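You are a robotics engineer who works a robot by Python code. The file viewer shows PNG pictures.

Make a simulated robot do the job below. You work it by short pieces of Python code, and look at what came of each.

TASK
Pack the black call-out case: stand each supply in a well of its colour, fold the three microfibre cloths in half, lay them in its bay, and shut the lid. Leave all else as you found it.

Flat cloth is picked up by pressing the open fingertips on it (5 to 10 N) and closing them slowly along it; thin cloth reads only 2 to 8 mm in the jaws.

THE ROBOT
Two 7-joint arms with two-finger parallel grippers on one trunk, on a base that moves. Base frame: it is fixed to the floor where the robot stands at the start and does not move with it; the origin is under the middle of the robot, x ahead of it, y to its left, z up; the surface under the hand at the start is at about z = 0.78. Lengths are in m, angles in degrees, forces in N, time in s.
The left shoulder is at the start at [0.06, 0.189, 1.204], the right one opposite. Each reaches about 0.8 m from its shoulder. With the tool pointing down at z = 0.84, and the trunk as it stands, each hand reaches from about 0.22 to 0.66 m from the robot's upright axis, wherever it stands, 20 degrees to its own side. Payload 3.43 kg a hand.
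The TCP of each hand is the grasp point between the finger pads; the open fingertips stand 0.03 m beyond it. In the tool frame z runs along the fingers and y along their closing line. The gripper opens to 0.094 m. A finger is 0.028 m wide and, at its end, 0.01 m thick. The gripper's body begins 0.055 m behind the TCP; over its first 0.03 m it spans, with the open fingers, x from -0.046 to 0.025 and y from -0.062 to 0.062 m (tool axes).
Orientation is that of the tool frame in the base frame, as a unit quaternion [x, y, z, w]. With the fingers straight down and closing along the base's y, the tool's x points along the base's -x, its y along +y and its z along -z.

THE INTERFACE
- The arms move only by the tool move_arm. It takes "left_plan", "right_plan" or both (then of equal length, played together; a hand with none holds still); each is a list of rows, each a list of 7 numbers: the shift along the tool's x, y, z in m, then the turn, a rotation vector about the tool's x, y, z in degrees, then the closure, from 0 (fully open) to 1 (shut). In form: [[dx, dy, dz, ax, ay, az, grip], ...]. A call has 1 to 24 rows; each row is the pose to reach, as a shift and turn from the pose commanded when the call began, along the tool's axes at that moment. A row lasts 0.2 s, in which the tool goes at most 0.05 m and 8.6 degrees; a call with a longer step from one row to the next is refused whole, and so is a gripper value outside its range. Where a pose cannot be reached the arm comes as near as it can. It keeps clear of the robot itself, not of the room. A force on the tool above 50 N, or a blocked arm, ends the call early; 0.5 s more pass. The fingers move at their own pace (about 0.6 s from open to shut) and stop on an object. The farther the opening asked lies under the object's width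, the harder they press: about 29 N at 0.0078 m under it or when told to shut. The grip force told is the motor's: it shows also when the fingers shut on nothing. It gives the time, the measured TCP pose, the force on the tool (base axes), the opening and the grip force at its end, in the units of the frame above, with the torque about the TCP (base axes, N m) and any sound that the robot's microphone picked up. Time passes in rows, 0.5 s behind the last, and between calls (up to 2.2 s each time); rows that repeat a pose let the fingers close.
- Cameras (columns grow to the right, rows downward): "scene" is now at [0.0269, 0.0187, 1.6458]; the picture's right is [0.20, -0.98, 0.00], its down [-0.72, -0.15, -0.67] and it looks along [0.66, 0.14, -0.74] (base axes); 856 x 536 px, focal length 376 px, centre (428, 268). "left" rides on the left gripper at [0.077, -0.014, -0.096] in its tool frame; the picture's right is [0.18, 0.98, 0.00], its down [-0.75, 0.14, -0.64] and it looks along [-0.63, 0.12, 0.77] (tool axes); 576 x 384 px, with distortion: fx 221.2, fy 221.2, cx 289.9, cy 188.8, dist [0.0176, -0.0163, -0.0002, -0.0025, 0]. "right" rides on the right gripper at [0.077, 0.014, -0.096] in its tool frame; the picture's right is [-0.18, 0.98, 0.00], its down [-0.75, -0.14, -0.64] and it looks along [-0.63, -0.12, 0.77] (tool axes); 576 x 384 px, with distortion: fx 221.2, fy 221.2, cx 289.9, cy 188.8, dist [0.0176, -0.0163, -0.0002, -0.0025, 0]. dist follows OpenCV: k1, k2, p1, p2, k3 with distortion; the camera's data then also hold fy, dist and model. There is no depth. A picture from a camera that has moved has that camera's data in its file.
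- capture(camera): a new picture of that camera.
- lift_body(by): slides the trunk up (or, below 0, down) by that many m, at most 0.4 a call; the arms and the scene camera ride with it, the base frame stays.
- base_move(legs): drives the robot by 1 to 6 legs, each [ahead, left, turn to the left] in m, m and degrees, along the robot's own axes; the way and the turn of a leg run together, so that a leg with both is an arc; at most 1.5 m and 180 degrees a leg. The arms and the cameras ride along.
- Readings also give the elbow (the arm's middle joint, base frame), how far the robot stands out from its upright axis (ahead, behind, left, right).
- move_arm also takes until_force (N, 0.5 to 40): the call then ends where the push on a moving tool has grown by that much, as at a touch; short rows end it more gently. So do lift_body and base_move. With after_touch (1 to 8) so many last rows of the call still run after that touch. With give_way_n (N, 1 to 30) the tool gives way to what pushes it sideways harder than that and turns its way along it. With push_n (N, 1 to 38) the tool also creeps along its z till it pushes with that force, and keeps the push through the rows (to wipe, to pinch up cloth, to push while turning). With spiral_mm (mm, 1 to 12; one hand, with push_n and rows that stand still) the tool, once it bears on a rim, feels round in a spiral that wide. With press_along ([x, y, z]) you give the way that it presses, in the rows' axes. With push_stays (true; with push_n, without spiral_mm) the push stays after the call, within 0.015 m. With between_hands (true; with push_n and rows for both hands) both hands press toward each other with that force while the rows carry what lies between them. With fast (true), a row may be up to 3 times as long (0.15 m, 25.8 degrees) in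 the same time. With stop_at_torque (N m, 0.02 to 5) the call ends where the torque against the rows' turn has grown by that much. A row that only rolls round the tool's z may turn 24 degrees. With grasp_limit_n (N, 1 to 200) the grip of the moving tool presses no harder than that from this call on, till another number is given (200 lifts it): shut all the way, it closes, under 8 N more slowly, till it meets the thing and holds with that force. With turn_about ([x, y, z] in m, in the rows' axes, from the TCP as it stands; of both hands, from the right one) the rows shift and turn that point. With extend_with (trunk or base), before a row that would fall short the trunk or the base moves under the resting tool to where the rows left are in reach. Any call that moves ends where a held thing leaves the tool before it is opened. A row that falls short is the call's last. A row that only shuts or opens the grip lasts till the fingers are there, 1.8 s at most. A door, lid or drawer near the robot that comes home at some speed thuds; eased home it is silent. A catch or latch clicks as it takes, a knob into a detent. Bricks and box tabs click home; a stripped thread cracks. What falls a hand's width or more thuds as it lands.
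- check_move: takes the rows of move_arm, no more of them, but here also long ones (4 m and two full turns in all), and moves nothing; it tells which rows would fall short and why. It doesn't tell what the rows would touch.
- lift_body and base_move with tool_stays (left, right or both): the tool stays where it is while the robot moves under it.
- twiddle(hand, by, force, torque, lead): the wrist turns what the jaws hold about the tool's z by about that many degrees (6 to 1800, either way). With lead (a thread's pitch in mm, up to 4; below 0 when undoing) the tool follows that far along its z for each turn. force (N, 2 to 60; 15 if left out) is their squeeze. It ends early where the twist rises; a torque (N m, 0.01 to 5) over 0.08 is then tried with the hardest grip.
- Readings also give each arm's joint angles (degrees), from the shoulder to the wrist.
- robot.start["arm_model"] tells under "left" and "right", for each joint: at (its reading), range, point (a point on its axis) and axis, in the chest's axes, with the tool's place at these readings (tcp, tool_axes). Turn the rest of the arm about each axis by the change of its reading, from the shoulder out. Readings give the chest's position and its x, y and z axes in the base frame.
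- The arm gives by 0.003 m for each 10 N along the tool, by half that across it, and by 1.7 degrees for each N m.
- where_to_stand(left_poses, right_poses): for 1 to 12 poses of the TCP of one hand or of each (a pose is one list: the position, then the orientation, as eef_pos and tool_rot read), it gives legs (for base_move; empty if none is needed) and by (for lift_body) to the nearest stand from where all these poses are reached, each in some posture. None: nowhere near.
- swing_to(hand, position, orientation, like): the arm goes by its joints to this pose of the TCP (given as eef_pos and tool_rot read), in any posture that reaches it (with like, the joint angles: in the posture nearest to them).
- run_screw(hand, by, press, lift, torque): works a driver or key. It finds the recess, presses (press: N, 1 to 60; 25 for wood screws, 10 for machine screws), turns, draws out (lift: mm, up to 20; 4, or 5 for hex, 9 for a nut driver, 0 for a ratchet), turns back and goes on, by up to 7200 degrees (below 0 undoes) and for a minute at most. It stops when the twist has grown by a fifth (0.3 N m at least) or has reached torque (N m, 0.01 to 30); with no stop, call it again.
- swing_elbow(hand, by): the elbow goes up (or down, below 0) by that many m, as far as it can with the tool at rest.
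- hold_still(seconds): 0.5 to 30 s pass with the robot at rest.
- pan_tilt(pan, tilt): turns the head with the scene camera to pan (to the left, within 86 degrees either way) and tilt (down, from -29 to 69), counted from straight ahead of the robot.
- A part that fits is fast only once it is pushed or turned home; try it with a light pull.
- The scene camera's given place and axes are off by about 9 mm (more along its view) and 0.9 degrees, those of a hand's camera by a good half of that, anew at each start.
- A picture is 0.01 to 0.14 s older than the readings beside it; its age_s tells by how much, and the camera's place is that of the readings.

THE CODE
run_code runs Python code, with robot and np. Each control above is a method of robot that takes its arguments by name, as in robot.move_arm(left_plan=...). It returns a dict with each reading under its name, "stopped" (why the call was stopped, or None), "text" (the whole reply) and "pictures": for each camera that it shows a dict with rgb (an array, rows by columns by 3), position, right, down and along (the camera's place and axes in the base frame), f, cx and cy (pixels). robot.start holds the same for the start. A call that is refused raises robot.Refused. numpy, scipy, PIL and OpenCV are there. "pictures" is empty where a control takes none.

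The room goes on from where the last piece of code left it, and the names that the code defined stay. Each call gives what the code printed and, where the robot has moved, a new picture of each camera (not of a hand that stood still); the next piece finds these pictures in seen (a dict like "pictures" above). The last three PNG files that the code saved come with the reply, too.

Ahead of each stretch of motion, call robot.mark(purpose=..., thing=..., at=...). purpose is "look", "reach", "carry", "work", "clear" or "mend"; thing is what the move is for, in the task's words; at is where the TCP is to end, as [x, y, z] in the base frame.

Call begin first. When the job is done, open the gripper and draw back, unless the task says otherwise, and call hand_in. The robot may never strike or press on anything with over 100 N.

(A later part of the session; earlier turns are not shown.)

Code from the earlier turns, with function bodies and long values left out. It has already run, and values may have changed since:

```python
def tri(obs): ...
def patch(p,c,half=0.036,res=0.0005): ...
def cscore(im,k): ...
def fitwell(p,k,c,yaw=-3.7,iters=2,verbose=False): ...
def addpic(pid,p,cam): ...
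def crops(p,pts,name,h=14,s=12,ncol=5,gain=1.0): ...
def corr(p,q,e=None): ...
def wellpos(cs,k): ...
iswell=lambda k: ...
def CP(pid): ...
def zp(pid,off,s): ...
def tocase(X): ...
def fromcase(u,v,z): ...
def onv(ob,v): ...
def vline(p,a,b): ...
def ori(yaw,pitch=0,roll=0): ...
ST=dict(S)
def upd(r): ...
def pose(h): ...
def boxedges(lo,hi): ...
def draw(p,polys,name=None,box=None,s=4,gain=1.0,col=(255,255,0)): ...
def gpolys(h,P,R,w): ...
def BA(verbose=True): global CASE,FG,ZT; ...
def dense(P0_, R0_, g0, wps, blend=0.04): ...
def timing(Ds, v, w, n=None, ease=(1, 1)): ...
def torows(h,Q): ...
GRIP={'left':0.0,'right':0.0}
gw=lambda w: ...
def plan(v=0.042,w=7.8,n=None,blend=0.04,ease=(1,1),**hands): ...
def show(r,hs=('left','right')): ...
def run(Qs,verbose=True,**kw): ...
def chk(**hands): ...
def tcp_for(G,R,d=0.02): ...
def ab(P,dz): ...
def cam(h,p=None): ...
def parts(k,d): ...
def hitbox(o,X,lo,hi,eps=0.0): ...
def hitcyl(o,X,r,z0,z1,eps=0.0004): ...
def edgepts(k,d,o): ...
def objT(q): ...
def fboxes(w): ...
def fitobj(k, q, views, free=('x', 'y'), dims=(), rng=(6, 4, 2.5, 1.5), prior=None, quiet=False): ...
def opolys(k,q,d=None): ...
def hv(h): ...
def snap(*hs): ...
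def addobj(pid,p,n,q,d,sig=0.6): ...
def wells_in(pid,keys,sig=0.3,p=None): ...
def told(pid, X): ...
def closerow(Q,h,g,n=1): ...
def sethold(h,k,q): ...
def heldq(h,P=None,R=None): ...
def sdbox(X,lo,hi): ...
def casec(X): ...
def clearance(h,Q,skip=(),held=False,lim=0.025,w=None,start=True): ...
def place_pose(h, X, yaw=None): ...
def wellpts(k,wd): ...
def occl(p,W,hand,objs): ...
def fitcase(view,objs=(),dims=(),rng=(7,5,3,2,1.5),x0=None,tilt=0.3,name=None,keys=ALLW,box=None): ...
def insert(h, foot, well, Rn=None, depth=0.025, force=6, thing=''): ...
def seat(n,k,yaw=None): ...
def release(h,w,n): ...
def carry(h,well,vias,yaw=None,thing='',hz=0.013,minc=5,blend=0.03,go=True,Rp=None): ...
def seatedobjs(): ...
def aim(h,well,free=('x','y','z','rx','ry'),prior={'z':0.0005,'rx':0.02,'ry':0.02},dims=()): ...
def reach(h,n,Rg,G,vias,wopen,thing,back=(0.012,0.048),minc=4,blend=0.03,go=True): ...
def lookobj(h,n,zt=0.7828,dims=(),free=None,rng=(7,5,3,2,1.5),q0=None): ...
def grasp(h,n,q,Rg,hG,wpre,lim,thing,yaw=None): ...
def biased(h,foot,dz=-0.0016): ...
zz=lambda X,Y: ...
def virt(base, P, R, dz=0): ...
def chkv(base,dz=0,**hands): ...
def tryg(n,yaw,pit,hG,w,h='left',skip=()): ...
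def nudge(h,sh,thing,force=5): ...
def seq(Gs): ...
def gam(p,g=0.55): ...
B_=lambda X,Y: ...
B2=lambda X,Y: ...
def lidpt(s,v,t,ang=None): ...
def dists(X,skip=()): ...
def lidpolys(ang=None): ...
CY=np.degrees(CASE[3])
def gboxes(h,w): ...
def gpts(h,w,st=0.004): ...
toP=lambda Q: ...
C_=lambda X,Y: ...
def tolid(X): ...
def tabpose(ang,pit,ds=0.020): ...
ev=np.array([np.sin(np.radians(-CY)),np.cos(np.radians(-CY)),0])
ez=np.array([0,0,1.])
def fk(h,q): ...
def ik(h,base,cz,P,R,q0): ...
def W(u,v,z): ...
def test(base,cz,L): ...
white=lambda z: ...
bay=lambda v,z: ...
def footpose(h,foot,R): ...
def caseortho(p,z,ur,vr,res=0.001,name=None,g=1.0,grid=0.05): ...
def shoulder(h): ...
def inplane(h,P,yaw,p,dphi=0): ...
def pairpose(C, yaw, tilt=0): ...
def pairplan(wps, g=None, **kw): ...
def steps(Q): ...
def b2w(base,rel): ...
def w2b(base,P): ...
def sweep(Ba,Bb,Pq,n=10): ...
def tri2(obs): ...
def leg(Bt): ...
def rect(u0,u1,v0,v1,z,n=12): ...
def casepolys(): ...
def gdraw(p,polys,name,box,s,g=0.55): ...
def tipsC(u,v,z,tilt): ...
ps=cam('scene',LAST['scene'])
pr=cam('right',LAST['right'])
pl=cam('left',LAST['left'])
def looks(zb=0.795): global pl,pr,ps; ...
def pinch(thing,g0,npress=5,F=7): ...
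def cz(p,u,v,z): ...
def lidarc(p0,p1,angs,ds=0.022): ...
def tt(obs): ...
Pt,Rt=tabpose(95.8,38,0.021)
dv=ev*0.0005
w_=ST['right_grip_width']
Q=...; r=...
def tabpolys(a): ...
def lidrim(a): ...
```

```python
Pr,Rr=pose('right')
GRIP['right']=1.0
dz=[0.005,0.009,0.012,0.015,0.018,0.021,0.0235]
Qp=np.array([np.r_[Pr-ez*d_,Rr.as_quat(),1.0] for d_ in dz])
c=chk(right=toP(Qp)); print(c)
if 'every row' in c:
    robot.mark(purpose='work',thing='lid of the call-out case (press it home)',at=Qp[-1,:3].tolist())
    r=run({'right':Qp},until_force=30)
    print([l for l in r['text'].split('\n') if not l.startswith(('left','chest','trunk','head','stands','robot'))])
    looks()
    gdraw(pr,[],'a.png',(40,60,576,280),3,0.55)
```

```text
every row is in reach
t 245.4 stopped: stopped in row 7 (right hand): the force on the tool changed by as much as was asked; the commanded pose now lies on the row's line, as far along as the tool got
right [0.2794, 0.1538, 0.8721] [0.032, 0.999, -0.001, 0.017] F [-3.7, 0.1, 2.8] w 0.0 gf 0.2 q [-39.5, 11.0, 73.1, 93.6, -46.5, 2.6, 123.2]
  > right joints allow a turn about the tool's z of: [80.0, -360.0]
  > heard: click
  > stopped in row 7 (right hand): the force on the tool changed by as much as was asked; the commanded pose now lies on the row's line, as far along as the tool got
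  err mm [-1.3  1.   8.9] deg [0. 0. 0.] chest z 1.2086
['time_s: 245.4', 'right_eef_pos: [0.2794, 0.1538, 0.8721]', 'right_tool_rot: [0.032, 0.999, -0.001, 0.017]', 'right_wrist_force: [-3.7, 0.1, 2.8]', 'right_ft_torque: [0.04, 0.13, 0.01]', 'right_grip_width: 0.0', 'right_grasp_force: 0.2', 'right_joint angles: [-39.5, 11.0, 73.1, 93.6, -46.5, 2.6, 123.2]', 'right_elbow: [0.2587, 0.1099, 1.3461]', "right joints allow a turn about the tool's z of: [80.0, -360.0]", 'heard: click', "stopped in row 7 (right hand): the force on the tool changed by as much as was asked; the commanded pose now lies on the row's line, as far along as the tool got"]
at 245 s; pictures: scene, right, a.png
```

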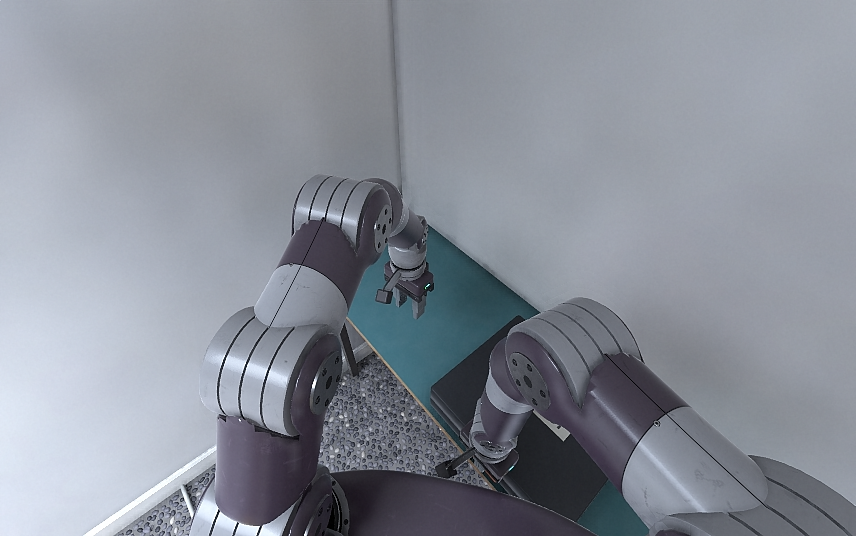

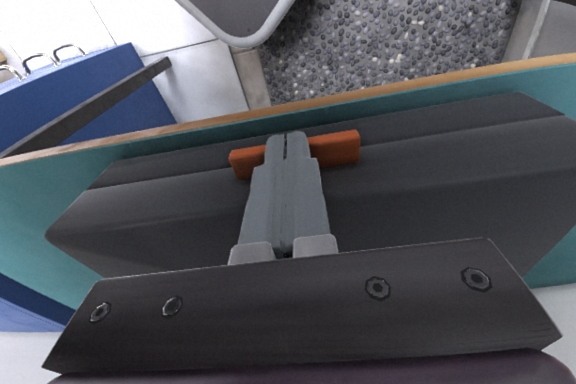

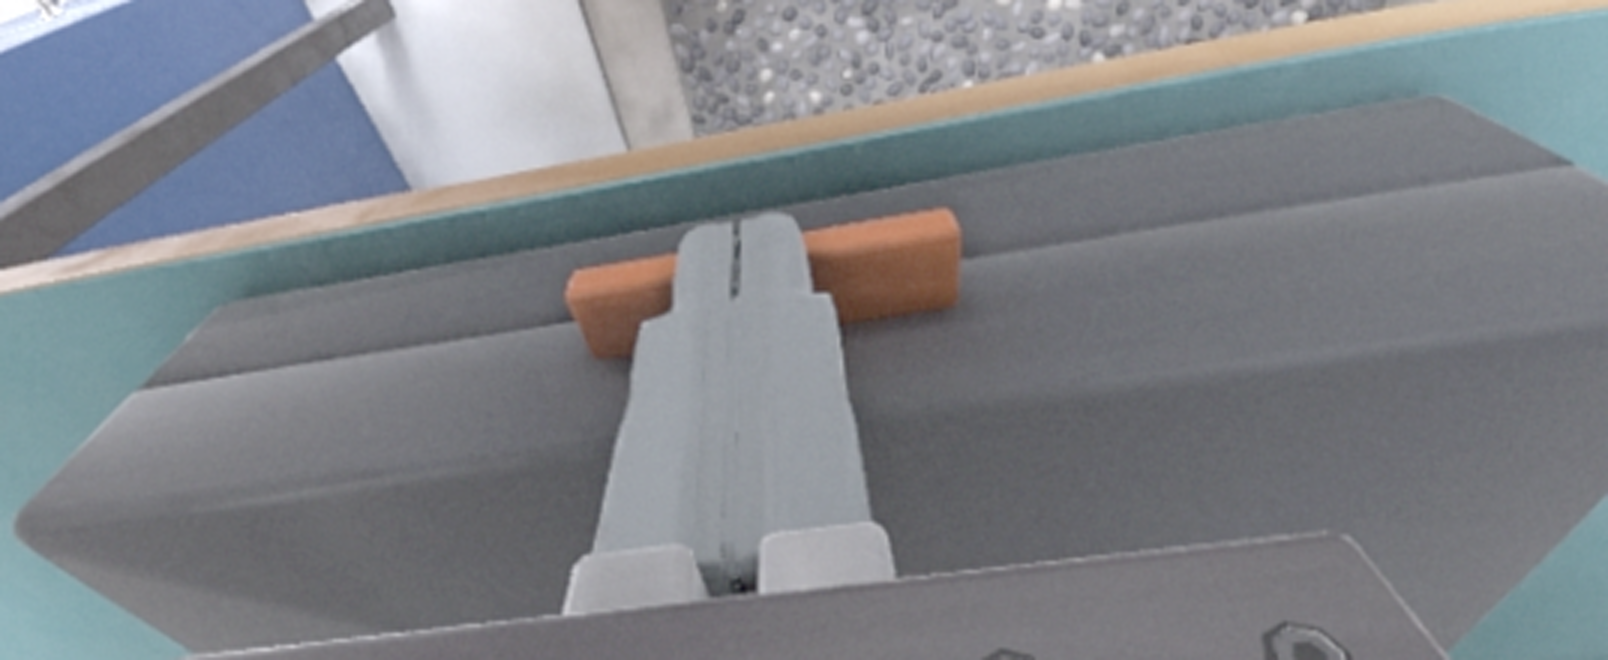

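```python
Pr,Rr=pose('right'); Pl,Rl=pose('left')
wr=[(Pr+ez*0.05,Rr,0.8),(W(0.03,-0.06,1.0),ori(CY+5),0.0)]
Q=plan(right=wr,left=[(Pl,Rl,0.0)],v=0.04); steps(Q); print(np.round(Q['right'][:,7],2))
c=chk(left=toP(Q['left']),right=toP(Q['right'])); print(c)
LIDANG=0; cr=clearance('right',Q['right'])
if 'every row' in c:
    robot.mark(purpose='clear',thing='lid of the call-out case',at=Q['right'][-1,:3].tolist())
    r=run(Q)
    print([l for l in r['text'].split('\n') if 'heard' in l])
    looks()
    gdraw(ps,[rect(-0.034,0.260,-0.053,0.298,0.867)],'a.png',(400,290,680,536),4,0.55)
    gdraw(pr,[],'b.png',(0,0,576,280),2,0.6)
    gdraw(pl,[],'c.png',(0,0,576,280),2,0.6)
```

```text
right 9 0.035
left 9 0.0
[ 0.94  0.81  0.67  0.53  0.4   0.27  0.14  0.05 -0.  ]
right hand would fall short: row 3, 4, 5, 6, 7, 8, 9 (row 3: the arm would meet the robot's body; short by 0.007 m and 0.0 degrees; the last pose is in reach with the trunk moved by 0.15 m; with extend_with the robot looks for a place from which the rows are in reach)
clear mm (row): {'lid': (8, 1.25), 'tab': (6, 0.0), 'rim': (19, 0.0)}
at 245 s; pictures: scene
```

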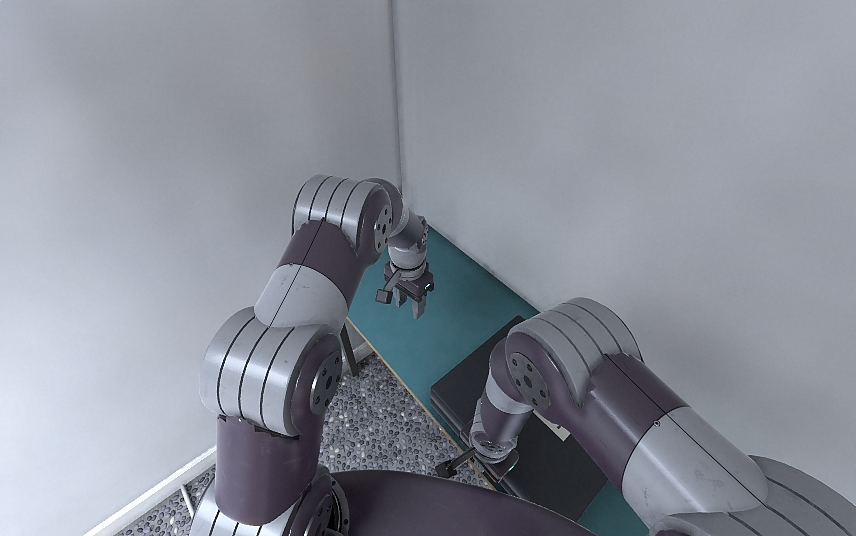

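```python
for endp in [W(0.14,-0.10,1.0),W(0.16,-0.06,1.0),W(0.16,0.0,1.0)]:
    wr=[(Pr+ez*0.042,Rr,0.85),(W(0.04,0.085,0.955),ori(CY),0.4),(endp,ori(CY),0.0)]
    Q=plan(right=wr,left=[(Pl,Rl,0.0)],v=0.038,blend=0.025); steps(Q)
    c=chk(left=toP(Q['left']),right=toP(Q['right'])); print(c[:200])
    if 'every row' in c: break
cr=clearance('right',Q['right'])
if 'every row' in c and min([v_[0] for v_ in cr.values()])>=5:
    robot.mark(purpose='clear',thing='lid of the call-out case',at=Q['right'][-1,:3].tolist())
    r=run(Q)
    print([l for l in r['text'].split('\n') if 'heard' in l])
    looks()
    gdraw(ps,[rect(-0.034,0.260,-0.053,0.298,0.867)],'a.png',(400,290,680,536),4,0.55)
    gdraw(pr,[],'b.png',(0,0,576,280),2,0.6)
    gdraw(pl,[],'c.png',(0,0,576,280),2,0.6)
```

```text
right 12 0.0347
left 12 0.0
every row is in reach
clear mm (row): {'lid': (7, 1.25), 'tab': (6, 0.0), 'rim': (19, 0.0)}
t 249.8 stopped: None
right [0.4576, -0.0829, 1.0] [0.032, 0.999, -0.001, 0.0] F [0.4, 0.0, 0.0] w 0.0919 gf 0.0 q [35.8, 32.7, -5.4, 146.7, -0.3, 5.9, 1.8]
left [0.3835, 0.4643, 0.9792] [-0.052, 0.999, -0.001, 0.0] F [-0.1, -0.2, -0.1] w 0.0919 gf 0.0 q [-3.7, 35.7, 30.1, 75.7, 0.1, 38.5, -24.1]
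  > left joints allow a turn about the tool's z of: [140.0, -190.0]
  > right joints allow a turn about the tool's z of: [170.0, -170.0]
  err mm [ 1.  -1.8  0. ] deg [-0.11  0.    0.22] chest z 1.2121
  err mm [ 0.8 -0.9 -0.6] deg [-0.23 -0.01  0.11] chest z 1.2121
[]
at 250 s; pictures: scene, right, left, a.png, b.png, c.png
```

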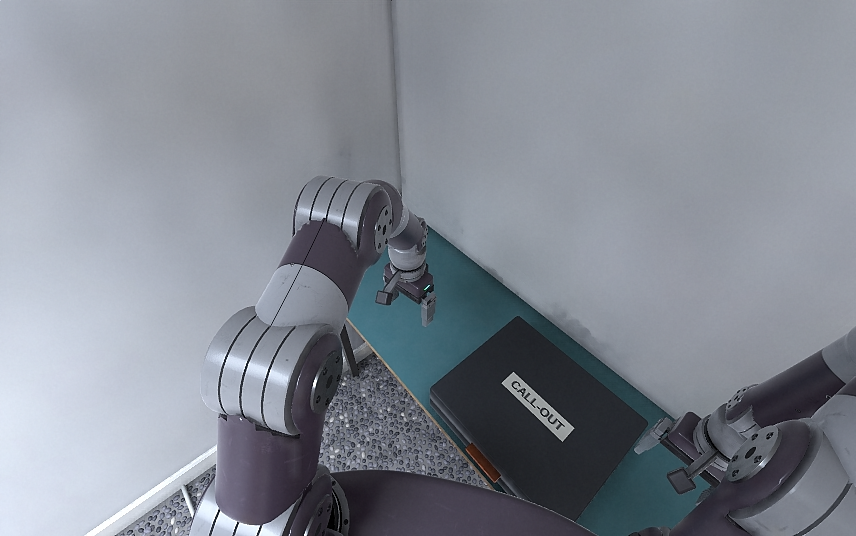

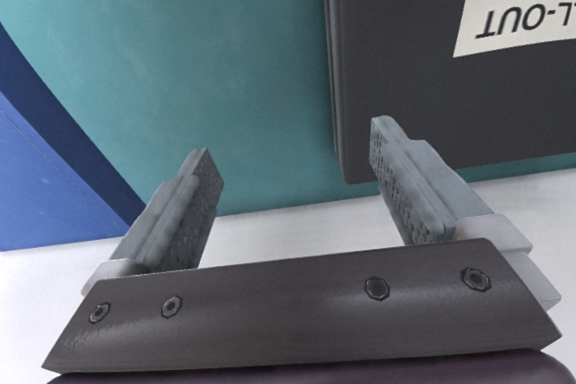

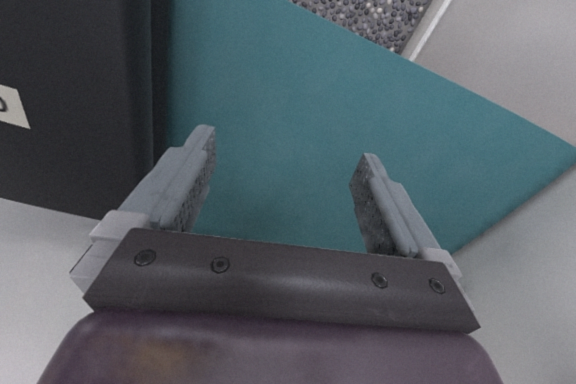

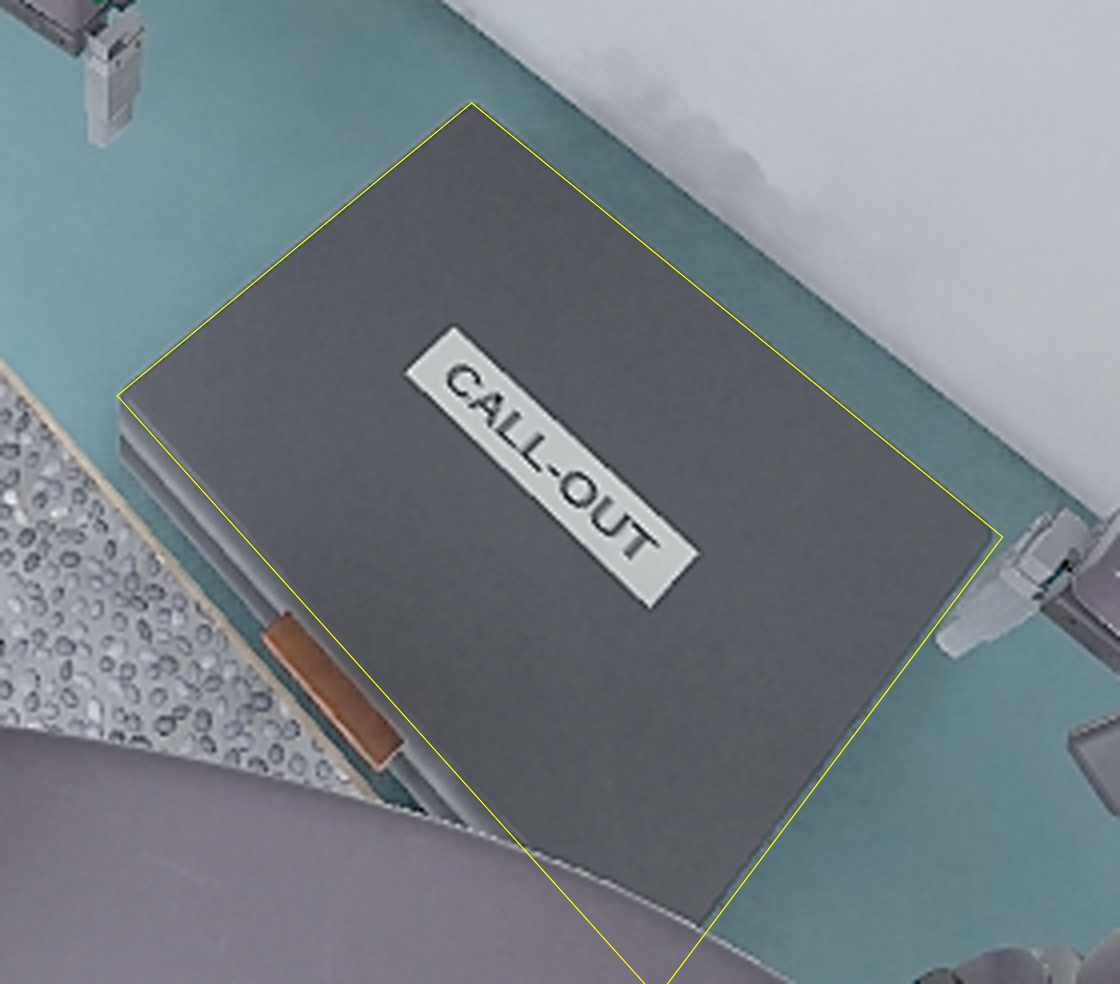

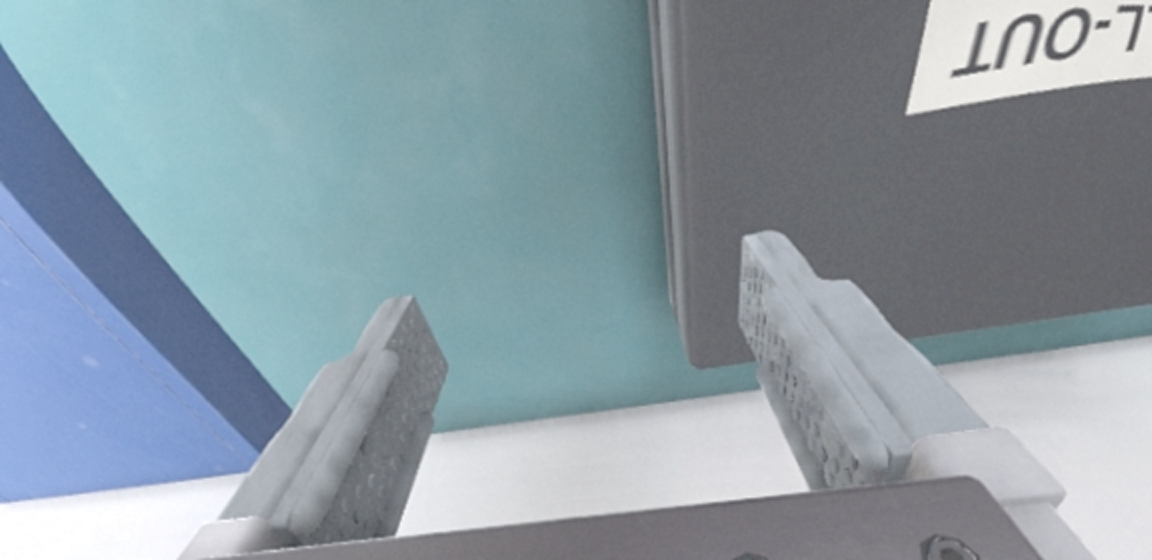

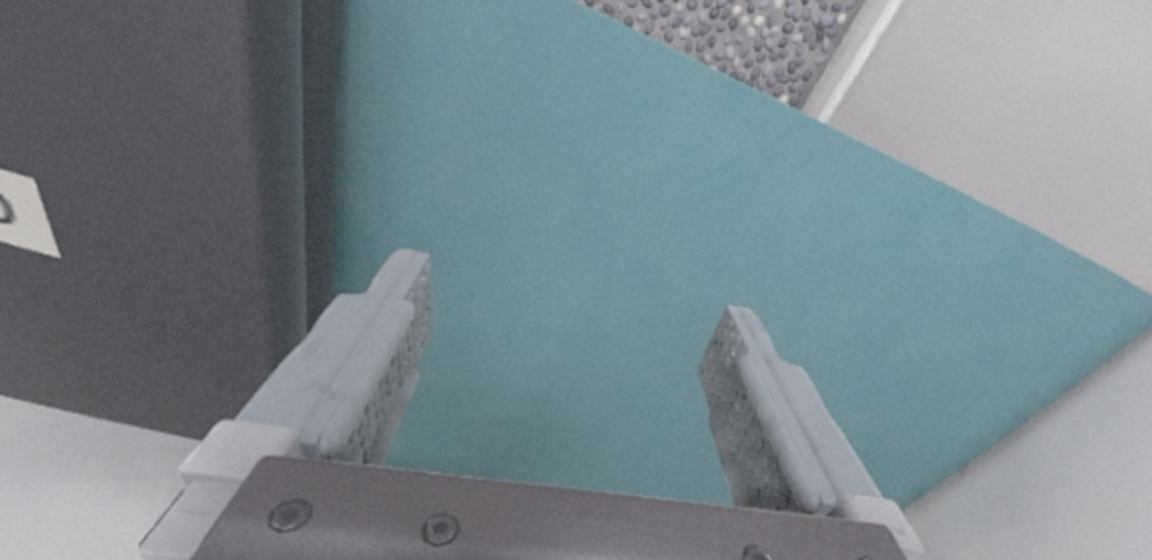

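Request:
hand_in()

```text
Handed in.
```

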